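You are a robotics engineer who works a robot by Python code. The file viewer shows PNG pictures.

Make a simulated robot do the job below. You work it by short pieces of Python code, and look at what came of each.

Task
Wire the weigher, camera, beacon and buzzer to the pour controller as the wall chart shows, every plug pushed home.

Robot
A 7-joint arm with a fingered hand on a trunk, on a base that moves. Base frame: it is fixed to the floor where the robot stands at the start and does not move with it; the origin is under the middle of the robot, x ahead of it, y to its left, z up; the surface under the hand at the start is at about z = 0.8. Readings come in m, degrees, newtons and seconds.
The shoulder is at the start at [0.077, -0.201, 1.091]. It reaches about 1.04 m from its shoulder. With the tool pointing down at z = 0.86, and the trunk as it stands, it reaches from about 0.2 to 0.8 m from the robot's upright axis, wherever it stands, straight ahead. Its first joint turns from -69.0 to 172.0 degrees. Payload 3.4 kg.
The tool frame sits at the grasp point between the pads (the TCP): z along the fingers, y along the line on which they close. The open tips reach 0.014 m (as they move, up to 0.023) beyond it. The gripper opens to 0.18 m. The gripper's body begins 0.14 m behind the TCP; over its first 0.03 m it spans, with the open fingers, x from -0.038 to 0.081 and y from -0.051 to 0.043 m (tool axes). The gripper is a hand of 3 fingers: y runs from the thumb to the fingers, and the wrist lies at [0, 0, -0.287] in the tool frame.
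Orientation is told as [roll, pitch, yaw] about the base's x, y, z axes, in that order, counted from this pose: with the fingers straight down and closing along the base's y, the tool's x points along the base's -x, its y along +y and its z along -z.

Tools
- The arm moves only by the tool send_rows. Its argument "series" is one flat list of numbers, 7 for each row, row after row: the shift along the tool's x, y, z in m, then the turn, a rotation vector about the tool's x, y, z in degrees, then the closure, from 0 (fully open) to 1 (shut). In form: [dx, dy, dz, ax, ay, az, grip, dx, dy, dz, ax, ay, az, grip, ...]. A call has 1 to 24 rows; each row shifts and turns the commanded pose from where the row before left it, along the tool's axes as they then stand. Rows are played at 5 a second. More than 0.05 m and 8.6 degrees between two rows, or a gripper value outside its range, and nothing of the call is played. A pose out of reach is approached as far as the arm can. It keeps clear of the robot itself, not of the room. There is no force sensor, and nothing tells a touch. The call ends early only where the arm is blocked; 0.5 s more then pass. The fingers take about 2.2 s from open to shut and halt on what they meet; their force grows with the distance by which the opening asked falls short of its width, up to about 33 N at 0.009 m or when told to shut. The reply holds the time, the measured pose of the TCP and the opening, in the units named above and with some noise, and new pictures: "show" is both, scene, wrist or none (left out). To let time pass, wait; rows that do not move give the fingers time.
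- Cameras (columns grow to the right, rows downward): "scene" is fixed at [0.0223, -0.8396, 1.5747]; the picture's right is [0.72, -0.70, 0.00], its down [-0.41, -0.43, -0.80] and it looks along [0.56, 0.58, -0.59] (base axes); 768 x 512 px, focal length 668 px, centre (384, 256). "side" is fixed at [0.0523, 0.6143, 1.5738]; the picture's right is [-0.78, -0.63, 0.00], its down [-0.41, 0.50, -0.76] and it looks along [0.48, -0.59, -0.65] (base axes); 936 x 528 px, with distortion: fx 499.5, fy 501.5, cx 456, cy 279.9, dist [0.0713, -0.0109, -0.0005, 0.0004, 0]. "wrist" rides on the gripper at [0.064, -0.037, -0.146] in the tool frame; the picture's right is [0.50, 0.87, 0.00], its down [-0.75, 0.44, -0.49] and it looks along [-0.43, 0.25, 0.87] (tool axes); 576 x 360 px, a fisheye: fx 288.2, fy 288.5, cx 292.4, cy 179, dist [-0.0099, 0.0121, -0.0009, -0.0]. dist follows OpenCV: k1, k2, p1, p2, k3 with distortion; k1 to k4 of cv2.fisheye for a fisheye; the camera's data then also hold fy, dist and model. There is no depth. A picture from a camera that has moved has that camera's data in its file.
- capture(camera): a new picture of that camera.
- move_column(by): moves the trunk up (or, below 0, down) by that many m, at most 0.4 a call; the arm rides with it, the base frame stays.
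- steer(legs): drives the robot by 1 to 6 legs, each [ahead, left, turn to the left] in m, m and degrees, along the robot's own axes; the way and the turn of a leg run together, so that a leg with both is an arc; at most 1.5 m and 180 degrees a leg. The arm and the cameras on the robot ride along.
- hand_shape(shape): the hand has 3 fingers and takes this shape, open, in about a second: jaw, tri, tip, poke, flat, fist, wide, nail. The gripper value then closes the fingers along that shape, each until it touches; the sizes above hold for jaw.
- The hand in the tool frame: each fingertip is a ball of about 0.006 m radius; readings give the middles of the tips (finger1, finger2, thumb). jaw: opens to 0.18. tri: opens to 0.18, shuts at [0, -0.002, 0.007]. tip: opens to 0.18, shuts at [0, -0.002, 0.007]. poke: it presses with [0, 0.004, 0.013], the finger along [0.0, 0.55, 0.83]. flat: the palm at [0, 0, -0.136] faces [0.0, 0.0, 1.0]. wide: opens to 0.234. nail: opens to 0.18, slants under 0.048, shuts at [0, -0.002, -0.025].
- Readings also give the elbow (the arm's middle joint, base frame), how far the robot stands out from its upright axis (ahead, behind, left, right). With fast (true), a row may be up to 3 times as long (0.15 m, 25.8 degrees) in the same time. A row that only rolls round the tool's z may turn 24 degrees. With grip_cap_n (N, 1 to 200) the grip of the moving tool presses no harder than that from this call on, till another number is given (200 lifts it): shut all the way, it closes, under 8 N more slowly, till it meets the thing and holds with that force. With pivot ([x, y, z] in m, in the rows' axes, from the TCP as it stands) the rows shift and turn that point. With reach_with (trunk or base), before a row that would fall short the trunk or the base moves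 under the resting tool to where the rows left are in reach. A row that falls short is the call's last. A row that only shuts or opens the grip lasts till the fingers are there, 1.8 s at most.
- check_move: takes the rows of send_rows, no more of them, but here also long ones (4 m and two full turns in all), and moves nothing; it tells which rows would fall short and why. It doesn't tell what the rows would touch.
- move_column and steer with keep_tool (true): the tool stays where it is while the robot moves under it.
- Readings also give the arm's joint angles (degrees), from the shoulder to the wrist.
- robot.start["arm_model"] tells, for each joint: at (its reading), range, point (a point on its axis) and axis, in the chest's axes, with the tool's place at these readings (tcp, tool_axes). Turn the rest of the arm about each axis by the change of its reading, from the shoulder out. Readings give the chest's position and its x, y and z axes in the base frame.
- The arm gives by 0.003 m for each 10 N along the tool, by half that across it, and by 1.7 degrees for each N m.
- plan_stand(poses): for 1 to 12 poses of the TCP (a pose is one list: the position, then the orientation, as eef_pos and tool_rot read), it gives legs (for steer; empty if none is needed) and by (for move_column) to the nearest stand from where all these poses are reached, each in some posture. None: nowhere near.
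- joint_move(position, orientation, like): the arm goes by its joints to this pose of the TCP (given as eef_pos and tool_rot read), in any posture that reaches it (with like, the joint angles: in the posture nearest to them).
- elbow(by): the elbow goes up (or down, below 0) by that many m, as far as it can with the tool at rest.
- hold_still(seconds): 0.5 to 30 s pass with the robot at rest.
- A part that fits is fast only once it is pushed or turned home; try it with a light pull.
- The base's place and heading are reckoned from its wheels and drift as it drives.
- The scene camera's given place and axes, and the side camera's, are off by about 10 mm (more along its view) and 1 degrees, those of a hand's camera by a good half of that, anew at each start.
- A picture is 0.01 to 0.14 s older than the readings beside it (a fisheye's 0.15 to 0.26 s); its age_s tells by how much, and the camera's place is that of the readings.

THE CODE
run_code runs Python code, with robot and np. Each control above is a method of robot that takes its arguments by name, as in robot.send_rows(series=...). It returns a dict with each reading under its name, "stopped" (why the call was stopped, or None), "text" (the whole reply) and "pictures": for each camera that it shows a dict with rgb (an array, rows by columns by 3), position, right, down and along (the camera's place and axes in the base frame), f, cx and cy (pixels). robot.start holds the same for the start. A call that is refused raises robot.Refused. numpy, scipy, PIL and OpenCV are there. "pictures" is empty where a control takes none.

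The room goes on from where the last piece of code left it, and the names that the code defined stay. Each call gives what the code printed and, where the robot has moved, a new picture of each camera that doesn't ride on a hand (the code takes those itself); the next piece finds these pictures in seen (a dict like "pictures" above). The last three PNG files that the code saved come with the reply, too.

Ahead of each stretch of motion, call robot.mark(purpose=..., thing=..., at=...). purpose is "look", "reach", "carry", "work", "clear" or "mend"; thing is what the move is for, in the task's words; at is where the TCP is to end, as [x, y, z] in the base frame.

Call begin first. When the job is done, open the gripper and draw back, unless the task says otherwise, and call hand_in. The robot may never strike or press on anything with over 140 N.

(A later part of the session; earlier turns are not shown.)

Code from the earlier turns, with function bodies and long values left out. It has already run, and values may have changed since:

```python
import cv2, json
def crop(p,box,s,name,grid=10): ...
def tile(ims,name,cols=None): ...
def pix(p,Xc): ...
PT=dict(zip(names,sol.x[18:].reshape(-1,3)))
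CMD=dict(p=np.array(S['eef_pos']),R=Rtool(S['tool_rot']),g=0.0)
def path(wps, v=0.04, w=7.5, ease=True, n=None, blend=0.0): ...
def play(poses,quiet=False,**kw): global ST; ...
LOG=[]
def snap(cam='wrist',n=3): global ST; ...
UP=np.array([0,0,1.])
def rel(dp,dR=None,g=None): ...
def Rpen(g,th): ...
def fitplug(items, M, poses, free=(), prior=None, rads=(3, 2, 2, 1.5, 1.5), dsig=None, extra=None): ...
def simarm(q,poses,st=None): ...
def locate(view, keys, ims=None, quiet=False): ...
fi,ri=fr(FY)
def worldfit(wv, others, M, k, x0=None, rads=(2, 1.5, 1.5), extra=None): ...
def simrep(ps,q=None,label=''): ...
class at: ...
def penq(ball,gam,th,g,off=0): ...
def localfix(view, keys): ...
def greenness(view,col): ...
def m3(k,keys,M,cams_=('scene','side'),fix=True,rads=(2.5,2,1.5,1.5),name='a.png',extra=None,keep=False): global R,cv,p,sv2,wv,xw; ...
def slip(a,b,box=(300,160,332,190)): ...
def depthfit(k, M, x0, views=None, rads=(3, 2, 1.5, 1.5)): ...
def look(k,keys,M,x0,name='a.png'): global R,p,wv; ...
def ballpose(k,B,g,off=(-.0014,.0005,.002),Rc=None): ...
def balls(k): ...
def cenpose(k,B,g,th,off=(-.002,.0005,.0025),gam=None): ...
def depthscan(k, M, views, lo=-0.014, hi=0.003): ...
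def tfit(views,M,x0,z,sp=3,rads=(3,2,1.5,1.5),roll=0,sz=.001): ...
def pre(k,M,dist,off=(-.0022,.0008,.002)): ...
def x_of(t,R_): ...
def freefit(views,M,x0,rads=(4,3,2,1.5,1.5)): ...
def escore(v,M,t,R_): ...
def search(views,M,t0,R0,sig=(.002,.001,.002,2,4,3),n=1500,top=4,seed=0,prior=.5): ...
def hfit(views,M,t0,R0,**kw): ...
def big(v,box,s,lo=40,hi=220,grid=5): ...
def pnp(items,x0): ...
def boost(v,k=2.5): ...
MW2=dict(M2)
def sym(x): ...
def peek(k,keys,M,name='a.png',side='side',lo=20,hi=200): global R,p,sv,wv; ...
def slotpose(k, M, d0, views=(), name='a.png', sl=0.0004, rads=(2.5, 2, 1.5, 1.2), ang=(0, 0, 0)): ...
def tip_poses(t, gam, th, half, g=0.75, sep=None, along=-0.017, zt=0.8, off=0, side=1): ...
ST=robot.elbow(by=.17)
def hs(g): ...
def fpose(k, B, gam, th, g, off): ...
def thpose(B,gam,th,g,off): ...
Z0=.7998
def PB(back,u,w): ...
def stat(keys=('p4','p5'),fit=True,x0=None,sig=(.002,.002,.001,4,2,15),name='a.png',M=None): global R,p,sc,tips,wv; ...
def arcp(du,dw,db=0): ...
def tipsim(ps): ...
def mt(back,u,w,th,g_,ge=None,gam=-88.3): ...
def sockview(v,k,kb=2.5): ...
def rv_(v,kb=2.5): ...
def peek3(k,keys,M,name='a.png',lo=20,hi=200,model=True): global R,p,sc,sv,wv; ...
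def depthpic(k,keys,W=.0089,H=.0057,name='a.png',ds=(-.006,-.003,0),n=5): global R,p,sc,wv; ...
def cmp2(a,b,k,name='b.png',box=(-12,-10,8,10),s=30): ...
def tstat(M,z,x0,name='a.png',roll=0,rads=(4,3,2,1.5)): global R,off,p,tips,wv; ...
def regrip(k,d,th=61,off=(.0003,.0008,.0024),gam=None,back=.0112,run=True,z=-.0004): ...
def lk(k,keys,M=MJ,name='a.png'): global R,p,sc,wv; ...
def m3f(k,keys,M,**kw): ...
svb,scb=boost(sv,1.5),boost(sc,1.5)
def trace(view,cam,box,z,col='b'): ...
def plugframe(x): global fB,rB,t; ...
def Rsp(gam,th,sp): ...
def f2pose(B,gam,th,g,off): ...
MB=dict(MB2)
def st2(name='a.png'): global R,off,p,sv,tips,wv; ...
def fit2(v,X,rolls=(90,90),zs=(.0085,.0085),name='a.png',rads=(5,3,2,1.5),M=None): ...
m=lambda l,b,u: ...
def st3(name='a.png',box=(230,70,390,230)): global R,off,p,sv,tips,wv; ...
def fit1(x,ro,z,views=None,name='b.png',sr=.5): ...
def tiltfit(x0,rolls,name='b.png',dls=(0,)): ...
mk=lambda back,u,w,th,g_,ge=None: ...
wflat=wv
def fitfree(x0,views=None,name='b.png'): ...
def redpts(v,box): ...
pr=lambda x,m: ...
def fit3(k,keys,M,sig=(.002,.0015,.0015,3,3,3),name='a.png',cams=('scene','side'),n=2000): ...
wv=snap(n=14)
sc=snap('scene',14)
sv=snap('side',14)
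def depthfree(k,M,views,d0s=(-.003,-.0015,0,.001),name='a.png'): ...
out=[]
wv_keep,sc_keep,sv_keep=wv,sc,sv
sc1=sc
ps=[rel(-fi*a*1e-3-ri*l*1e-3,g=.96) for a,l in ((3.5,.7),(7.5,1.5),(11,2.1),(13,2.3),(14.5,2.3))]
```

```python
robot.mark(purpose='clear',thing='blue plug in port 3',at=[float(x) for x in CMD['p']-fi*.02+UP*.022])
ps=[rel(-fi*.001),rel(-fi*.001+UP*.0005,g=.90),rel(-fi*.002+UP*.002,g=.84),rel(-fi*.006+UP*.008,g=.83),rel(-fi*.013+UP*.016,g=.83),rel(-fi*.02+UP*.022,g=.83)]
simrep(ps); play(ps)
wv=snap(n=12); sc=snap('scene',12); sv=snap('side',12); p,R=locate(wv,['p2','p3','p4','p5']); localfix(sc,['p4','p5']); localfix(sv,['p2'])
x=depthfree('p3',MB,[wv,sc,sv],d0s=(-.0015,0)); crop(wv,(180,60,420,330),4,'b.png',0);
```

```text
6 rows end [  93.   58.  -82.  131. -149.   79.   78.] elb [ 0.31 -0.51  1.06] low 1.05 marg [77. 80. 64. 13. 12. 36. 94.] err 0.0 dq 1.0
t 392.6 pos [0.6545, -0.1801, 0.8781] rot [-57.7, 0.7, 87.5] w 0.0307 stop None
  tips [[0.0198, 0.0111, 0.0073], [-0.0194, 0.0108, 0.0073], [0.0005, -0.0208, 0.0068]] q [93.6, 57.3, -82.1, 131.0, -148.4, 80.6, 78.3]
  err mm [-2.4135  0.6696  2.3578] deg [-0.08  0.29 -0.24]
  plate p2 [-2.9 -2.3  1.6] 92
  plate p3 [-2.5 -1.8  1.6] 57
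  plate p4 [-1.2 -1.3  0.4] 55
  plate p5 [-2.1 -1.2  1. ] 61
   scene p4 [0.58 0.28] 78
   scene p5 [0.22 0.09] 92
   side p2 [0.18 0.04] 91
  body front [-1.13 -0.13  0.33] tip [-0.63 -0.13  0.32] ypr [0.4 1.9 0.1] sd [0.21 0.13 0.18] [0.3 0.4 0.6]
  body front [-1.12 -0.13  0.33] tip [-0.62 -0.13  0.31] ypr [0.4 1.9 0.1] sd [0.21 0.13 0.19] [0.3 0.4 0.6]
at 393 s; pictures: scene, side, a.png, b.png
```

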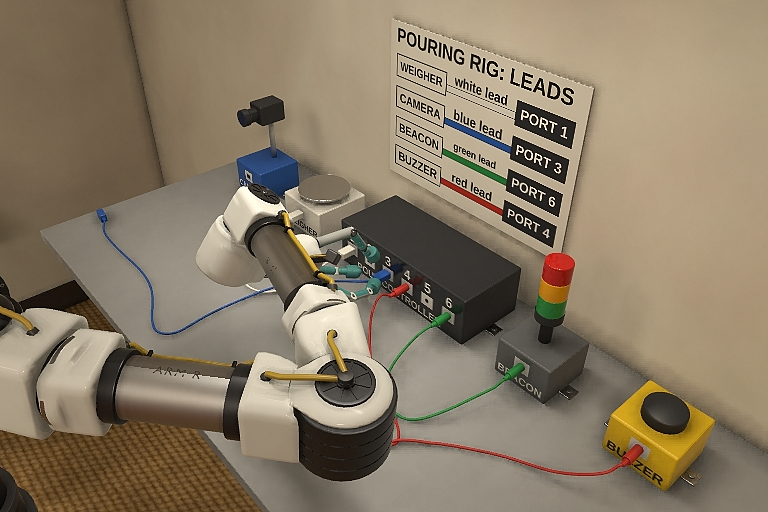

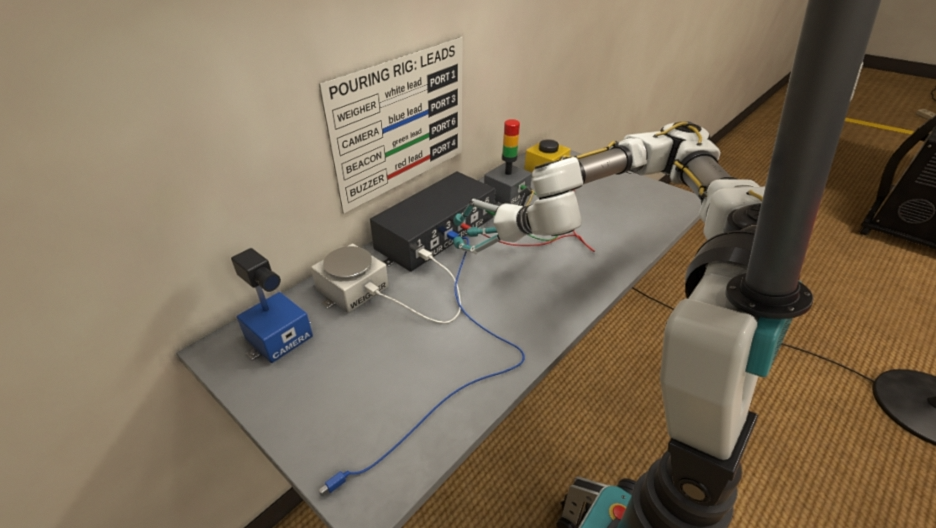

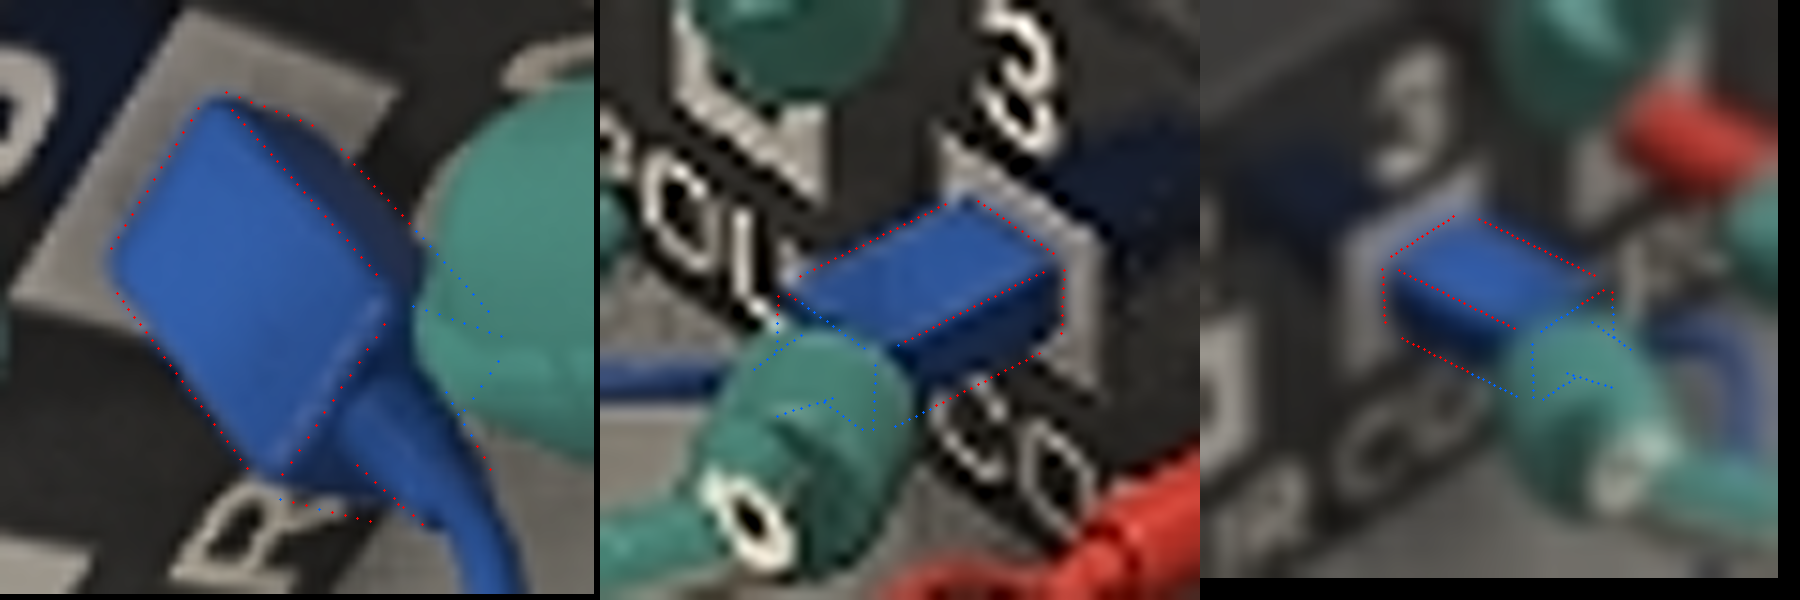

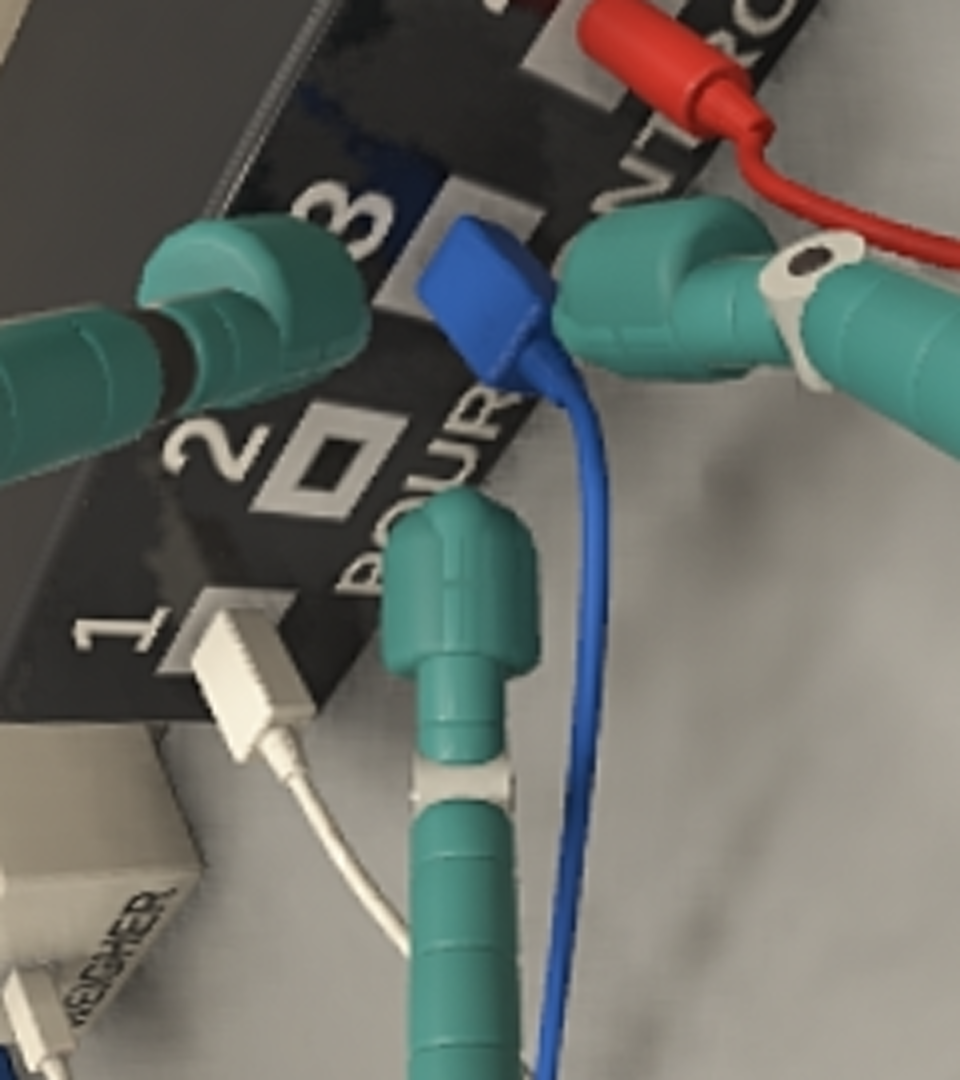

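```python
cmp2(sc_keep,sc,'p3',name='b.png')
localfix(sc,['p5']); localfix(sv,['p2'])
for k,M in (('p3',MB),('p1',MW2)):
    print(k)
    M2=dict(M); M2['l']=.0005
    V=[sockview(wv,k),sockview(sv,k,1.5)]+([sockview(sc,k,1.5)] if k=='p3' else [])
    pr=lambda x,m:np.r_[x[1]/.0004,x[2]/.0004,x[3]/1.5,x[4]/1.5,x[5]/2]
    Pp,Mx,sd,ims=fitplug([(v,0) for v in V],M2,[np.zeros(6)],free=('L','W','H'),prior=pr,rads=(2,1.5,1.2)); print((Pp[0]*[1e3,1e3,1e3,1,1,1]).round(2),[round(Mx[q]*1e3,2) for q in 'LWH'],'rear',round((Pp[0][0]-Mx['L'])*1e3,2))
    if k=='p3': I=ims
    else: I+=ims
tile(I,'a.png',3)
```

```text
scene p5 [0.22 0.09] 92
   side p2 [0.18 0.04] 91
p3
[-0.72 -0.12  0.52  0.31  1.6  -0.49] [np.float64(29.88), np.float64(17.84), np.float64(11.15)] rear -30.6
p1
[-0.72 -0.17  0.17  2.91  0.48 -0.49] [np.float64(29.71), np.float64(19.01), np.float64(11.0)] rear -30.43
at 393 s; pictures: b.png, a.png
```

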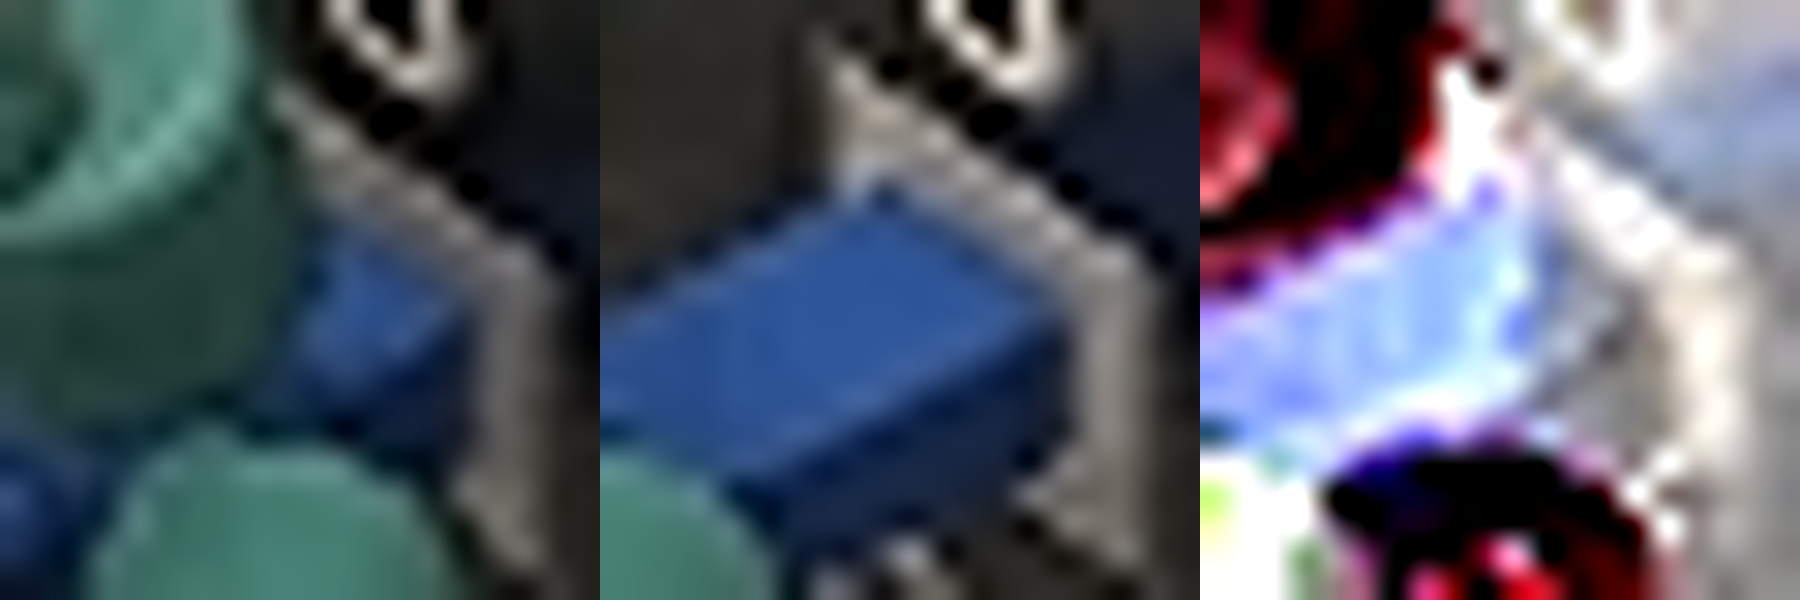

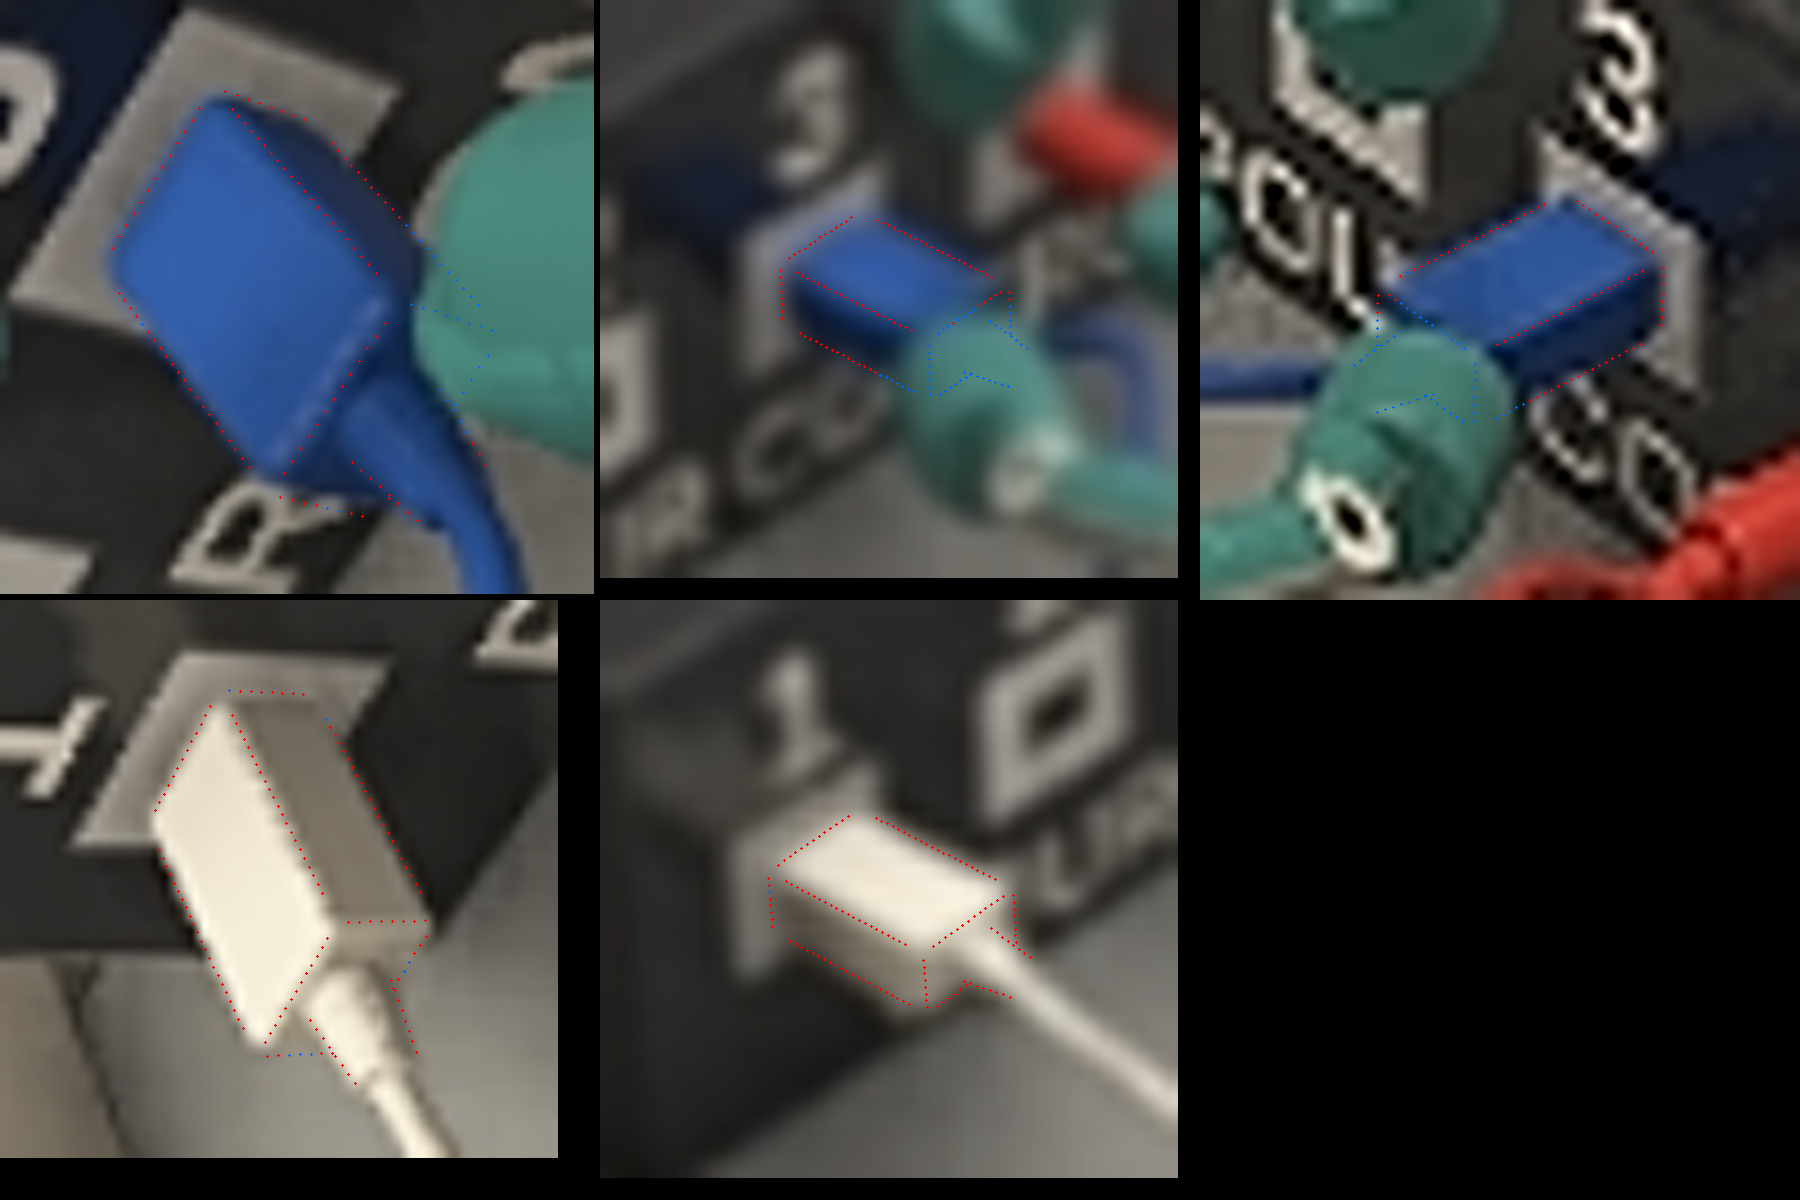

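```python
tile([crop(svb,(305,455,385,510),12,None,10),crop(sv,(305,455,385,510),12,None,10)],'a.png')
X2=np.array([.4514,.4288,Z0+.0089,80.3,0,90]); plugframe(X2); G=80.3; off=np.array([-.002,0,.0005])
end=fpose(1,PB(26,-1.5,33),G,38,.967,off)
wps=[(np.array([.615,-.165,.905]),Rpen(4,54),.83),(np.array([.54,.02,.925]),Rpen(38,49),.85),(np.array([.465,.27,.885]),Rpen(72,42),.93),end]
ps=path(wps,v=.045,w=7.5,blend=1.8); q=simrep(ps); o=simarm(ST['joint angles'],ps)
for a in o[::3]: print(a[0].round(),a[1][3].round(2),a[1][5].round(2))
with at(end): simrep(path([fpose(1,PB(12,-3.3,24),G,38,.967,off),fpose(1,PB(12,-25,19),G,38,.967,off),penq(PB(27,-14.5,6.5),G,54,.83,off)],v=.01),q)
tipsim(ps[-5:])
```

```text
17 rows end [  96.   -7.  -88.   85. -103.   55.   13.] elb [ 0.45 -0.12  1.06] low 1.06 marg [69. 16. 59.  8. 18. 37. 96.] err 0.0 dq 7.0
[  94.   59.  -82.  132. -146.   78.   76.] [ 0.3  -0.52  1.07] [ 0.4  -0.17  1.04]
[  99.   58.  -79.  136. -130.   72.   65.] [ 0.31 -0.51  1.09] [ 0.37 -0.16  1.09]
[ 101.   48.  -80.  132. -120.   64.   52.] [ 0.36 -0.46  1.1 ] [ 0.37 -0.11  1.11]
[ 101.   31.  -82.  123. -115.   61.   42.] [ 0.42 -0.37  1.09] [ 0.38 -0.02  1.11]
[  99.   13.  -85.  106. -107.   56.   25.] [ 0.46 -0.26  1.08] [0.41 0.09 1.09]
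[  97.   -4.  -87.   88. -104.   55.   15.] [ 0.46 -0.14  1.07] [0.41 0.21 1.07]
 9 rows end [  87.    2.  -89.   91. -115.   38.   14.] elb [ 0.45 -0.18  1.  ] low 1.0 marg [ 74.  14.  58.  53.  49.  60. 158.] err 0.0 dq 6.0
[(150, -49.4, 70.8), (147, -27.2, 70.8), (134, -40.3, 82.6)]
[(110, -33.0, 59.9), (108, -12.3, 59.9), (95, -23.9, 70.4)]
[(70, -17.7, 47.3), (69, 1.3, 47.3), (57, -8.8, 56.4)]
[(40, -6.7, 37.3), (39, 11.0, 37.3), (28, 2.0, 45.5)]
[(26, -1.5, 32.6), (26, 15.6, 32.6), (14, 7.0, 40.4)]
at 393 s; pictures: a.png
```

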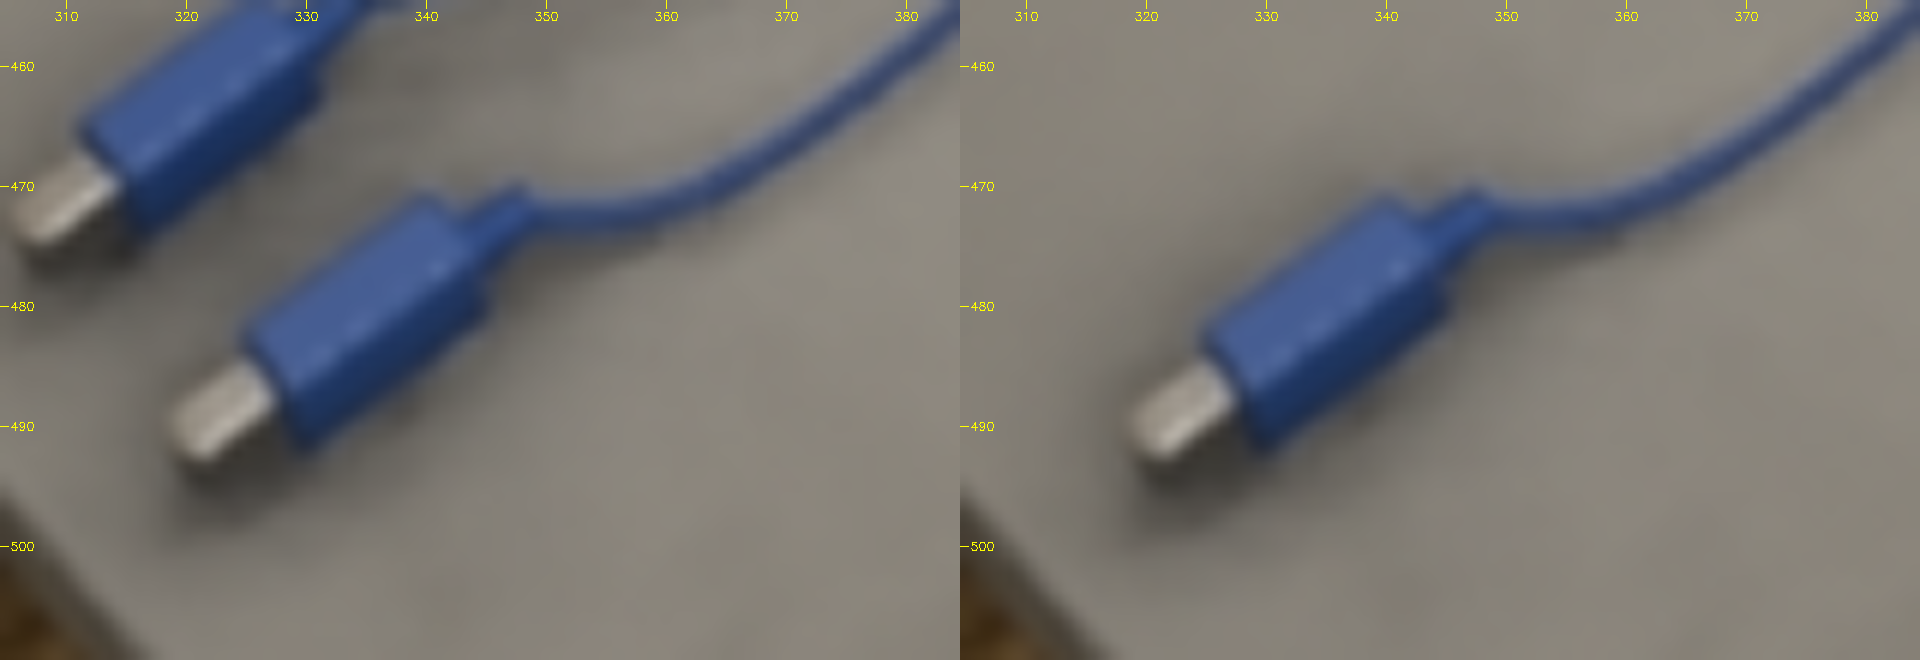

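```python
robot.mark(purpose='reach',thing='second blue plug, to roll it flat',at=[float(x) for x in end[0]])
play(ps,grip_cap_n=15); st3(); X2n=fit1(X2,90,.0089)
```

```text
t 396.9 pos [0.4398, 0.4077, 0.8426] rot [-37.7, -0.1, 170.3] w 0.0065 stop None
  tips [[0.0085, 0.0053, 0.0073], [-0.0075, 0.0046, 0.006], [0.0002, -0.0109, 0.0069]] q [96.9, -7.3, -87.2, 85.2, -103.3, 56.1, 14.5]
  err mm [-2.2247  3.6593  2.3029] deg [-0.28  0.15  0.  ]
off [-0.0029  0.0019  0.0024] tips [(24.3, -0.2, 33.9), (24.5, 15.8, 35.4), (11.7, 8.1, 44.2)]
[ 0.4499  0.4289  0.8087 80.3569 -0.1106 90.0434] 7139
[ 0.4527  0.4283  0.8087 79.6375 -0.0652 89.8224] 10384
[ 0.4527  0.4283  0.8087 79.3255 -0.0468 89.8235] 9841
tips rel plug (back,left,up) [(24.0, 0.9, 33.9), (24.5, 16.9, 35.4), (11.6, 9.3, 44.2)]
at 397 s; pictures: scene, side, a.png, b.png
```

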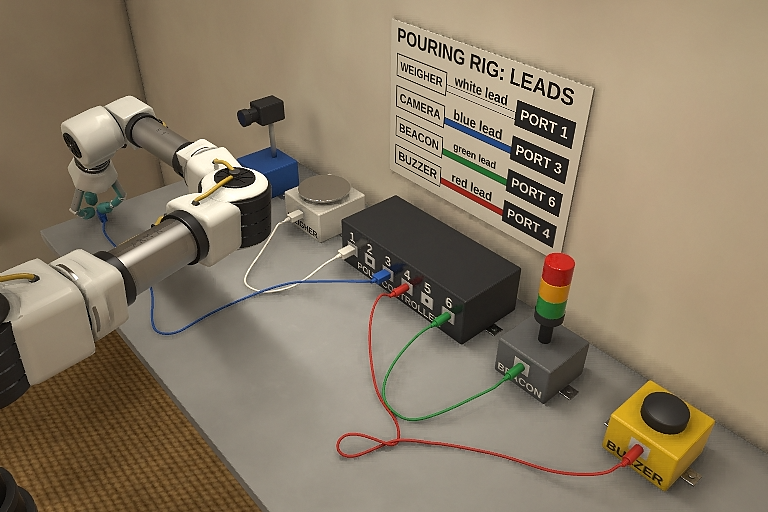

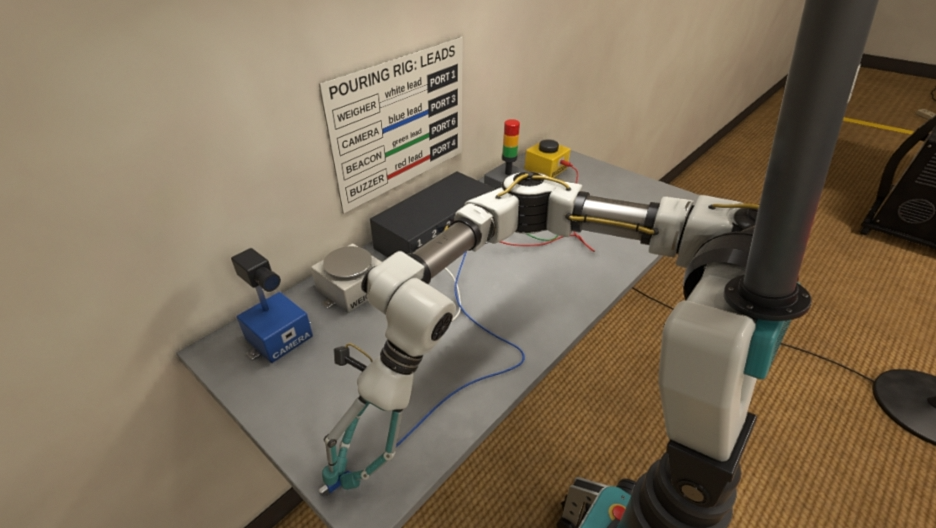

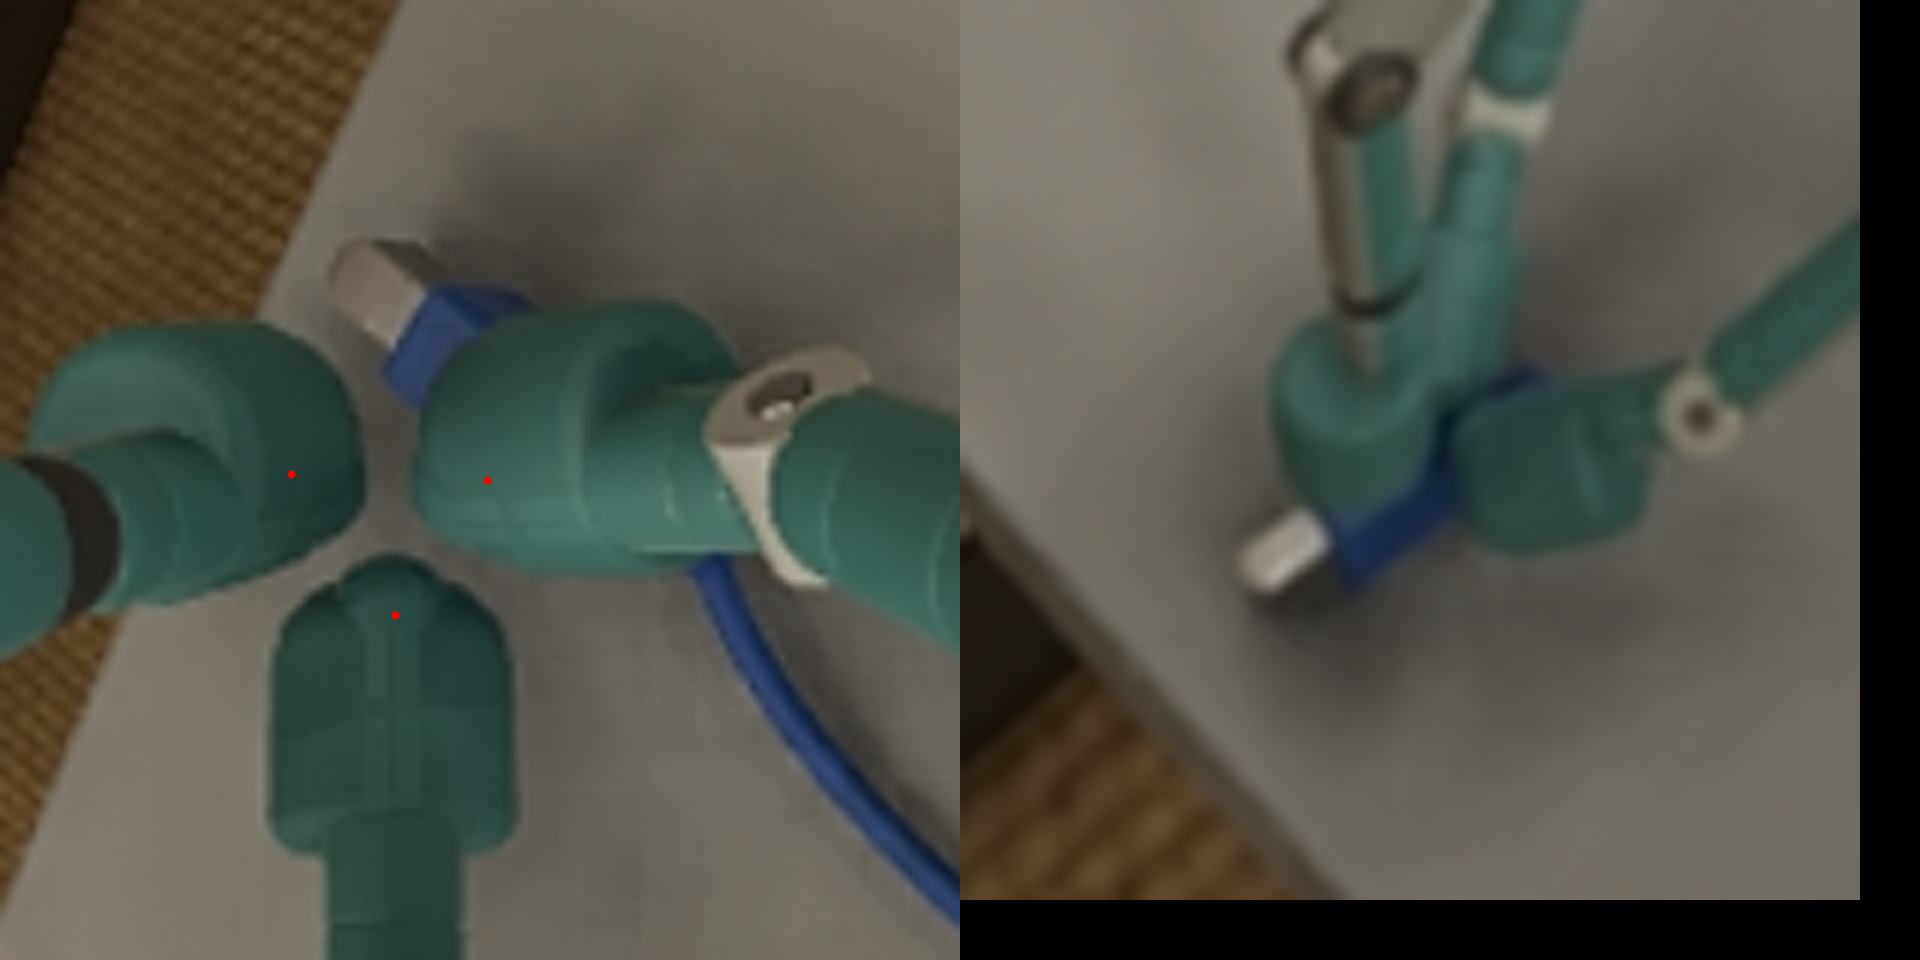

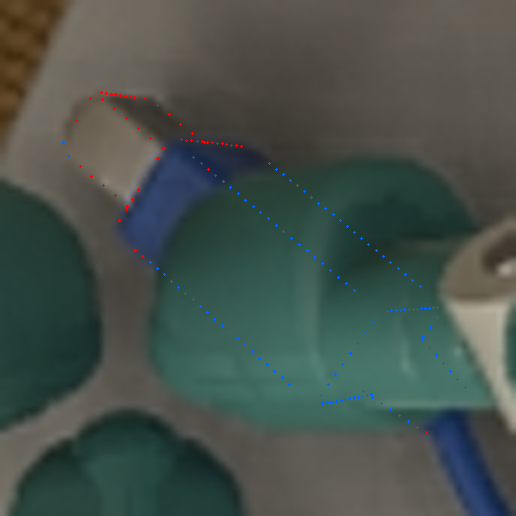

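```python
plugframe(np.r_[X2n[:3],80.3,0,90])
ps=[m(-1.5,-4,-1),m(-3.7,-9,-3),m(-5,-11.5,-6),m(-5,-12,-8.7),m(-5,-12,-10.4)]; simrep(ps)
play(ps); st3(); X2m=fit1(X2n,90,.0089)
ref=[v for v in LOG if v['cam']=='wrist' and v['id']<wflat['id']][-5:]; print([v['id'] for v in ref])
tile([crop(v,(250,100,370,200),8,None,0) for v in (ref[1],wv)],'b.png')
```

```text
5 rows end [  95.   -8.  -88.   83. -103.   55.   12.] elb [ 0.45 -0.11  1.06] low 1.06 marg [ 74.  15.  59.  59.  61.  60. 159.] err 0.0 dq 1.0
t 398.6 pos [0.4461, 0.4169, 0.8336] rot [-37.7, 0.0, 170.2] w 0.0065 stop None
  tips [[0.0079, 0.0034, 0.0069], [-0.0075, 0.0046, 0.006], [0.0002, -0.0109, 0.0069]] q [95.8, -8.7, -87.7, 82.1, -103.3, 55.3, 12.6]
  err mm [-2.8751  1.8733  3.7029] deg [-0.3   0.05 -0.1 ]
off [-0.0022  0.0018  0.0029] tips [(10.8, -3.9, 25.4), (12.3, 11.5, 25.4), (-0.5, 3.8, 34.2)]
[ 0.452   0.4287  0.8087 76.7595 -0.0367 90.0151] 9730
[ 0.4526  0.4287  0.8087 79.9087 -0.0859 89.9326] 11066
[ 0.4526  0.4287  0.8087 79.9086 -0.0858 89.9326] 11066
tips rel plug (back,left,up) [(11.1, -4.1, 25.4), (12.7, 11.2, 25.4), (-0.1, 3.6, 34.2)]
[377, 379, 381, 383, 385]
at 399 s; pictures: scene, side, a.png, b.png
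```

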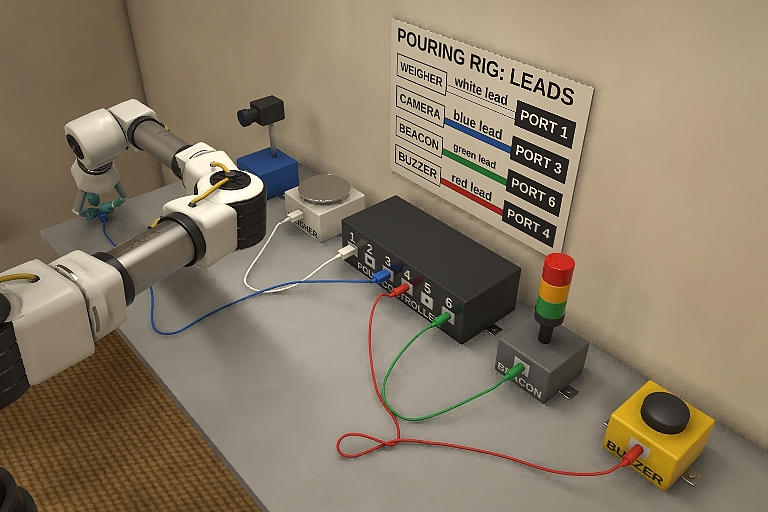

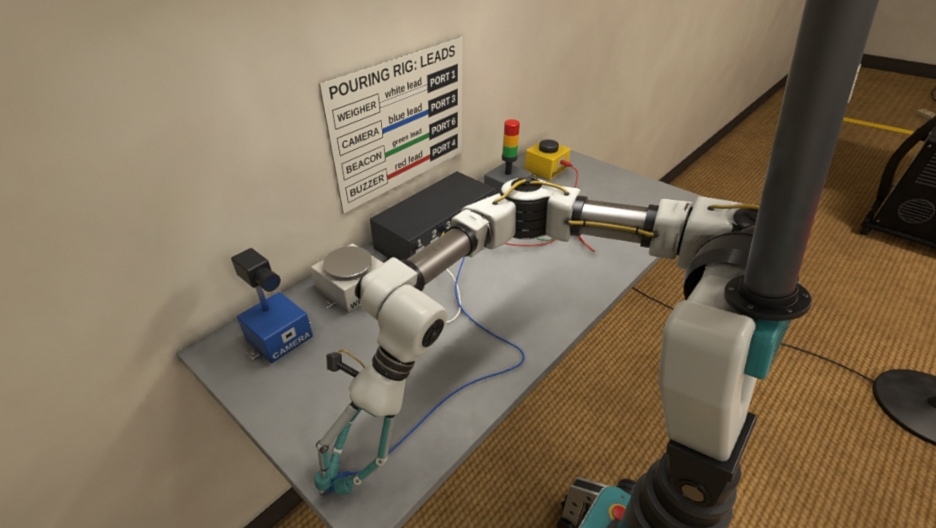

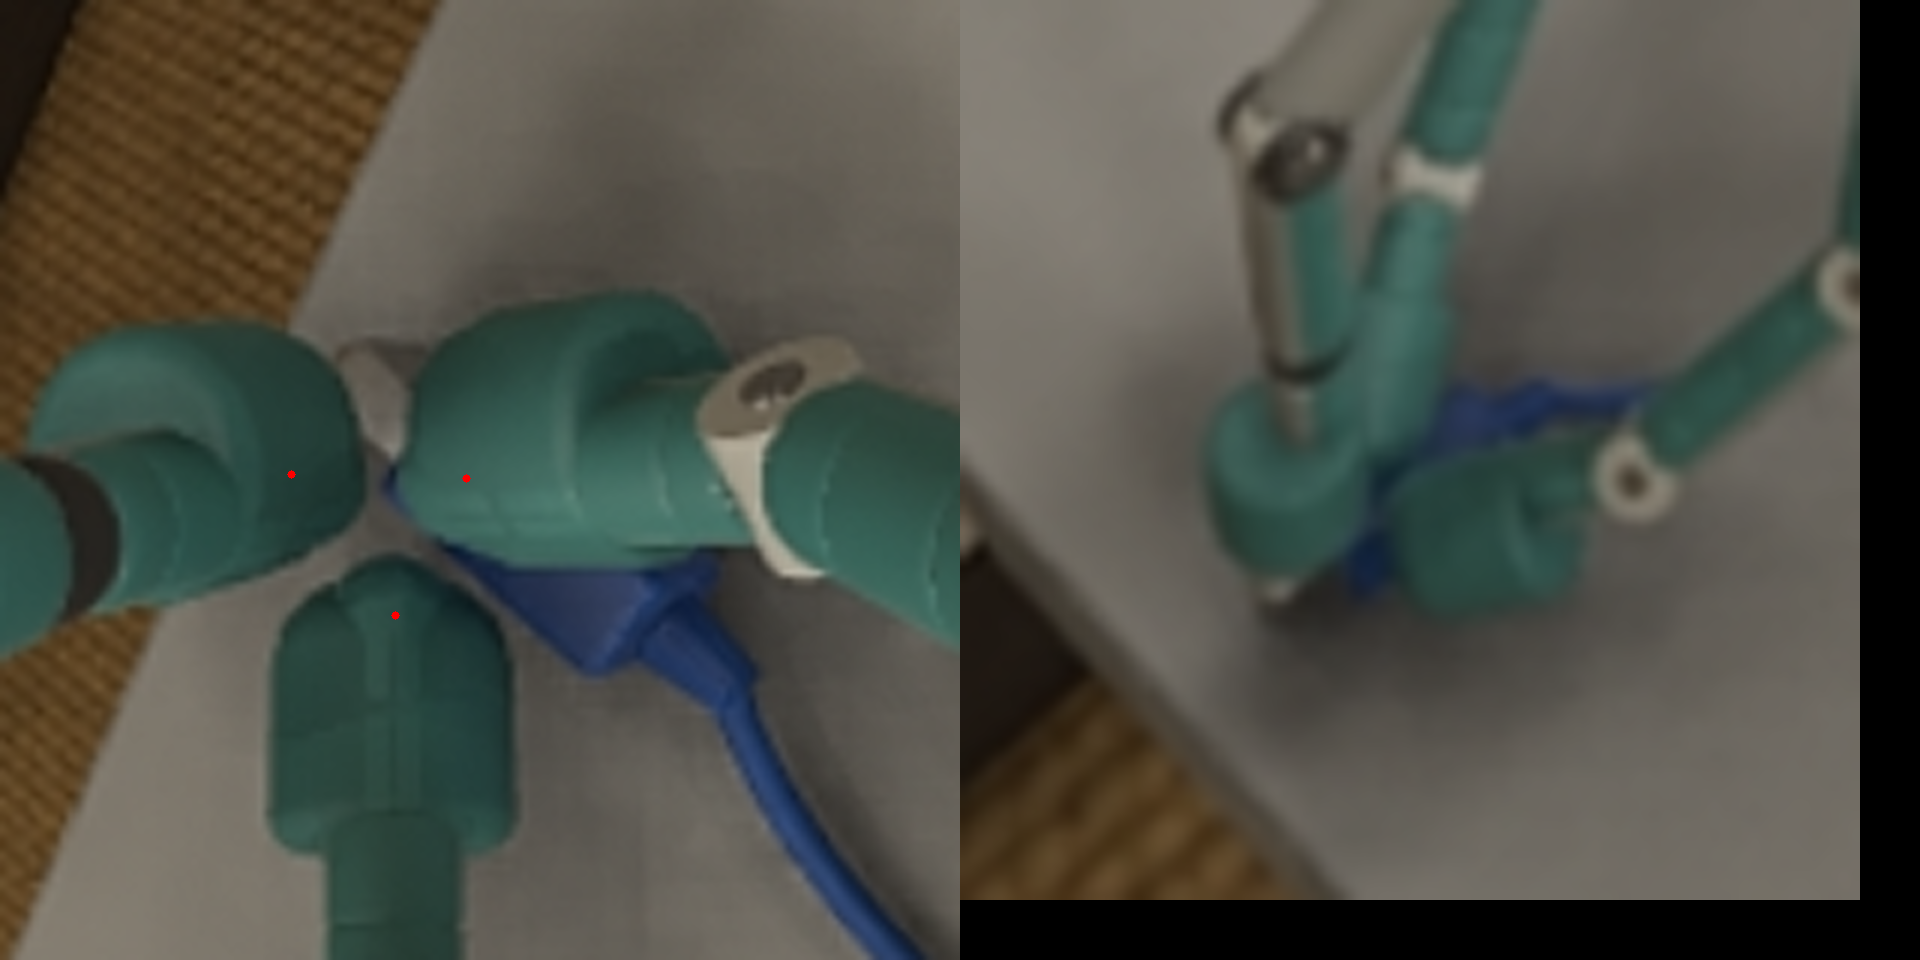

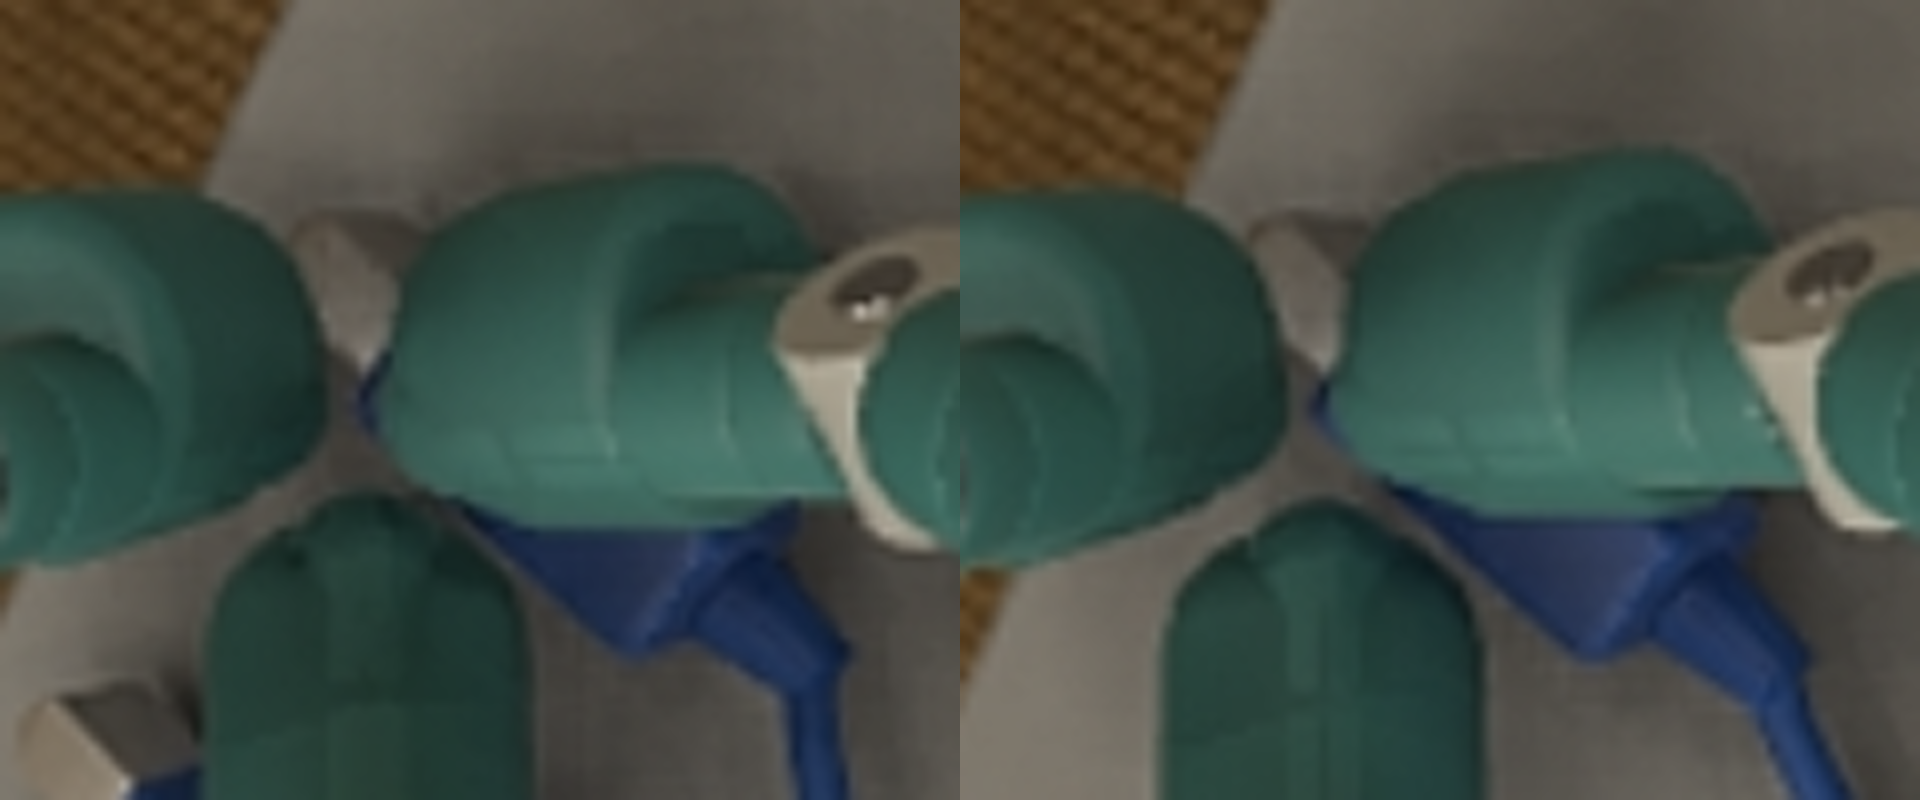

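```python
import inspect
st3()
print(CMD['p'],CMD['g'])
import linecache
# find the earlier roll cell for reference
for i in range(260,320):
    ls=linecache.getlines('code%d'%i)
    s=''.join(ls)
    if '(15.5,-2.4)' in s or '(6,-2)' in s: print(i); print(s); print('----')
```

```text
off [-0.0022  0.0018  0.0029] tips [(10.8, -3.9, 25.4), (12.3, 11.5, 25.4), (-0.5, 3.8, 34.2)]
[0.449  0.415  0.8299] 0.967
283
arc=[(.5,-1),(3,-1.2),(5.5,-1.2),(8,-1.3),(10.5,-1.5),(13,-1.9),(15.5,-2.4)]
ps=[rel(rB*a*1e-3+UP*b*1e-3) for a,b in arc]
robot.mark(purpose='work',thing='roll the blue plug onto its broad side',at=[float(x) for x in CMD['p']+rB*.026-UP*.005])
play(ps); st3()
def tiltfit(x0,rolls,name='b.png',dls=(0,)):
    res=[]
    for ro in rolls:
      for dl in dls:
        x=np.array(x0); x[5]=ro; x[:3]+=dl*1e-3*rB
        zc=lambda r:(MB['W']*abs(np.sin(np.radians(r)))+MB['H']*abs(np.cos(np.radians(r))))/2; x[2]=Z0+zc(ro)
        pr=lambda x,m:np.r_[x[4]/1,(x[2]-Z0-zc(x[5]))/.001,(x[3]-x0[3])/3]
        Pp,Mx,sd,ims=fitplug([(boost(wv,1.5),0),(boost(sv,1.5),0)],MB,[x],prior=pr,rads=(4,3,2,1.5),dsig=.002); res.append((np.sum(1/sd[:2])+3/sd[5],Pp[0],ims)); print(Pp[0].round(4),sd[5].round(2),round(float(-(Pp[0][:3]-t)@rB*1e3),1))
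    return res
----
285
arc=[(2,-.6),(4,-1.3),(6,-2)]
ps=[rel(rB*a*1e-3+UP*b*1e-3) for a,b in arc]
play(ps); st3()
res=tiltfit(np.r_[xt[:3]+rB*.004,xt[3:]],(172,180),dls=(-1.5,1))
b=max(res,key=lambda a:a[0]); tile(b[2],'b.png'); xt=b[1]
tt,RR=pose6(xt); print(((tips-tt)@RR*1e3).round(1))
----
at 399 s; pictures: a.png
```

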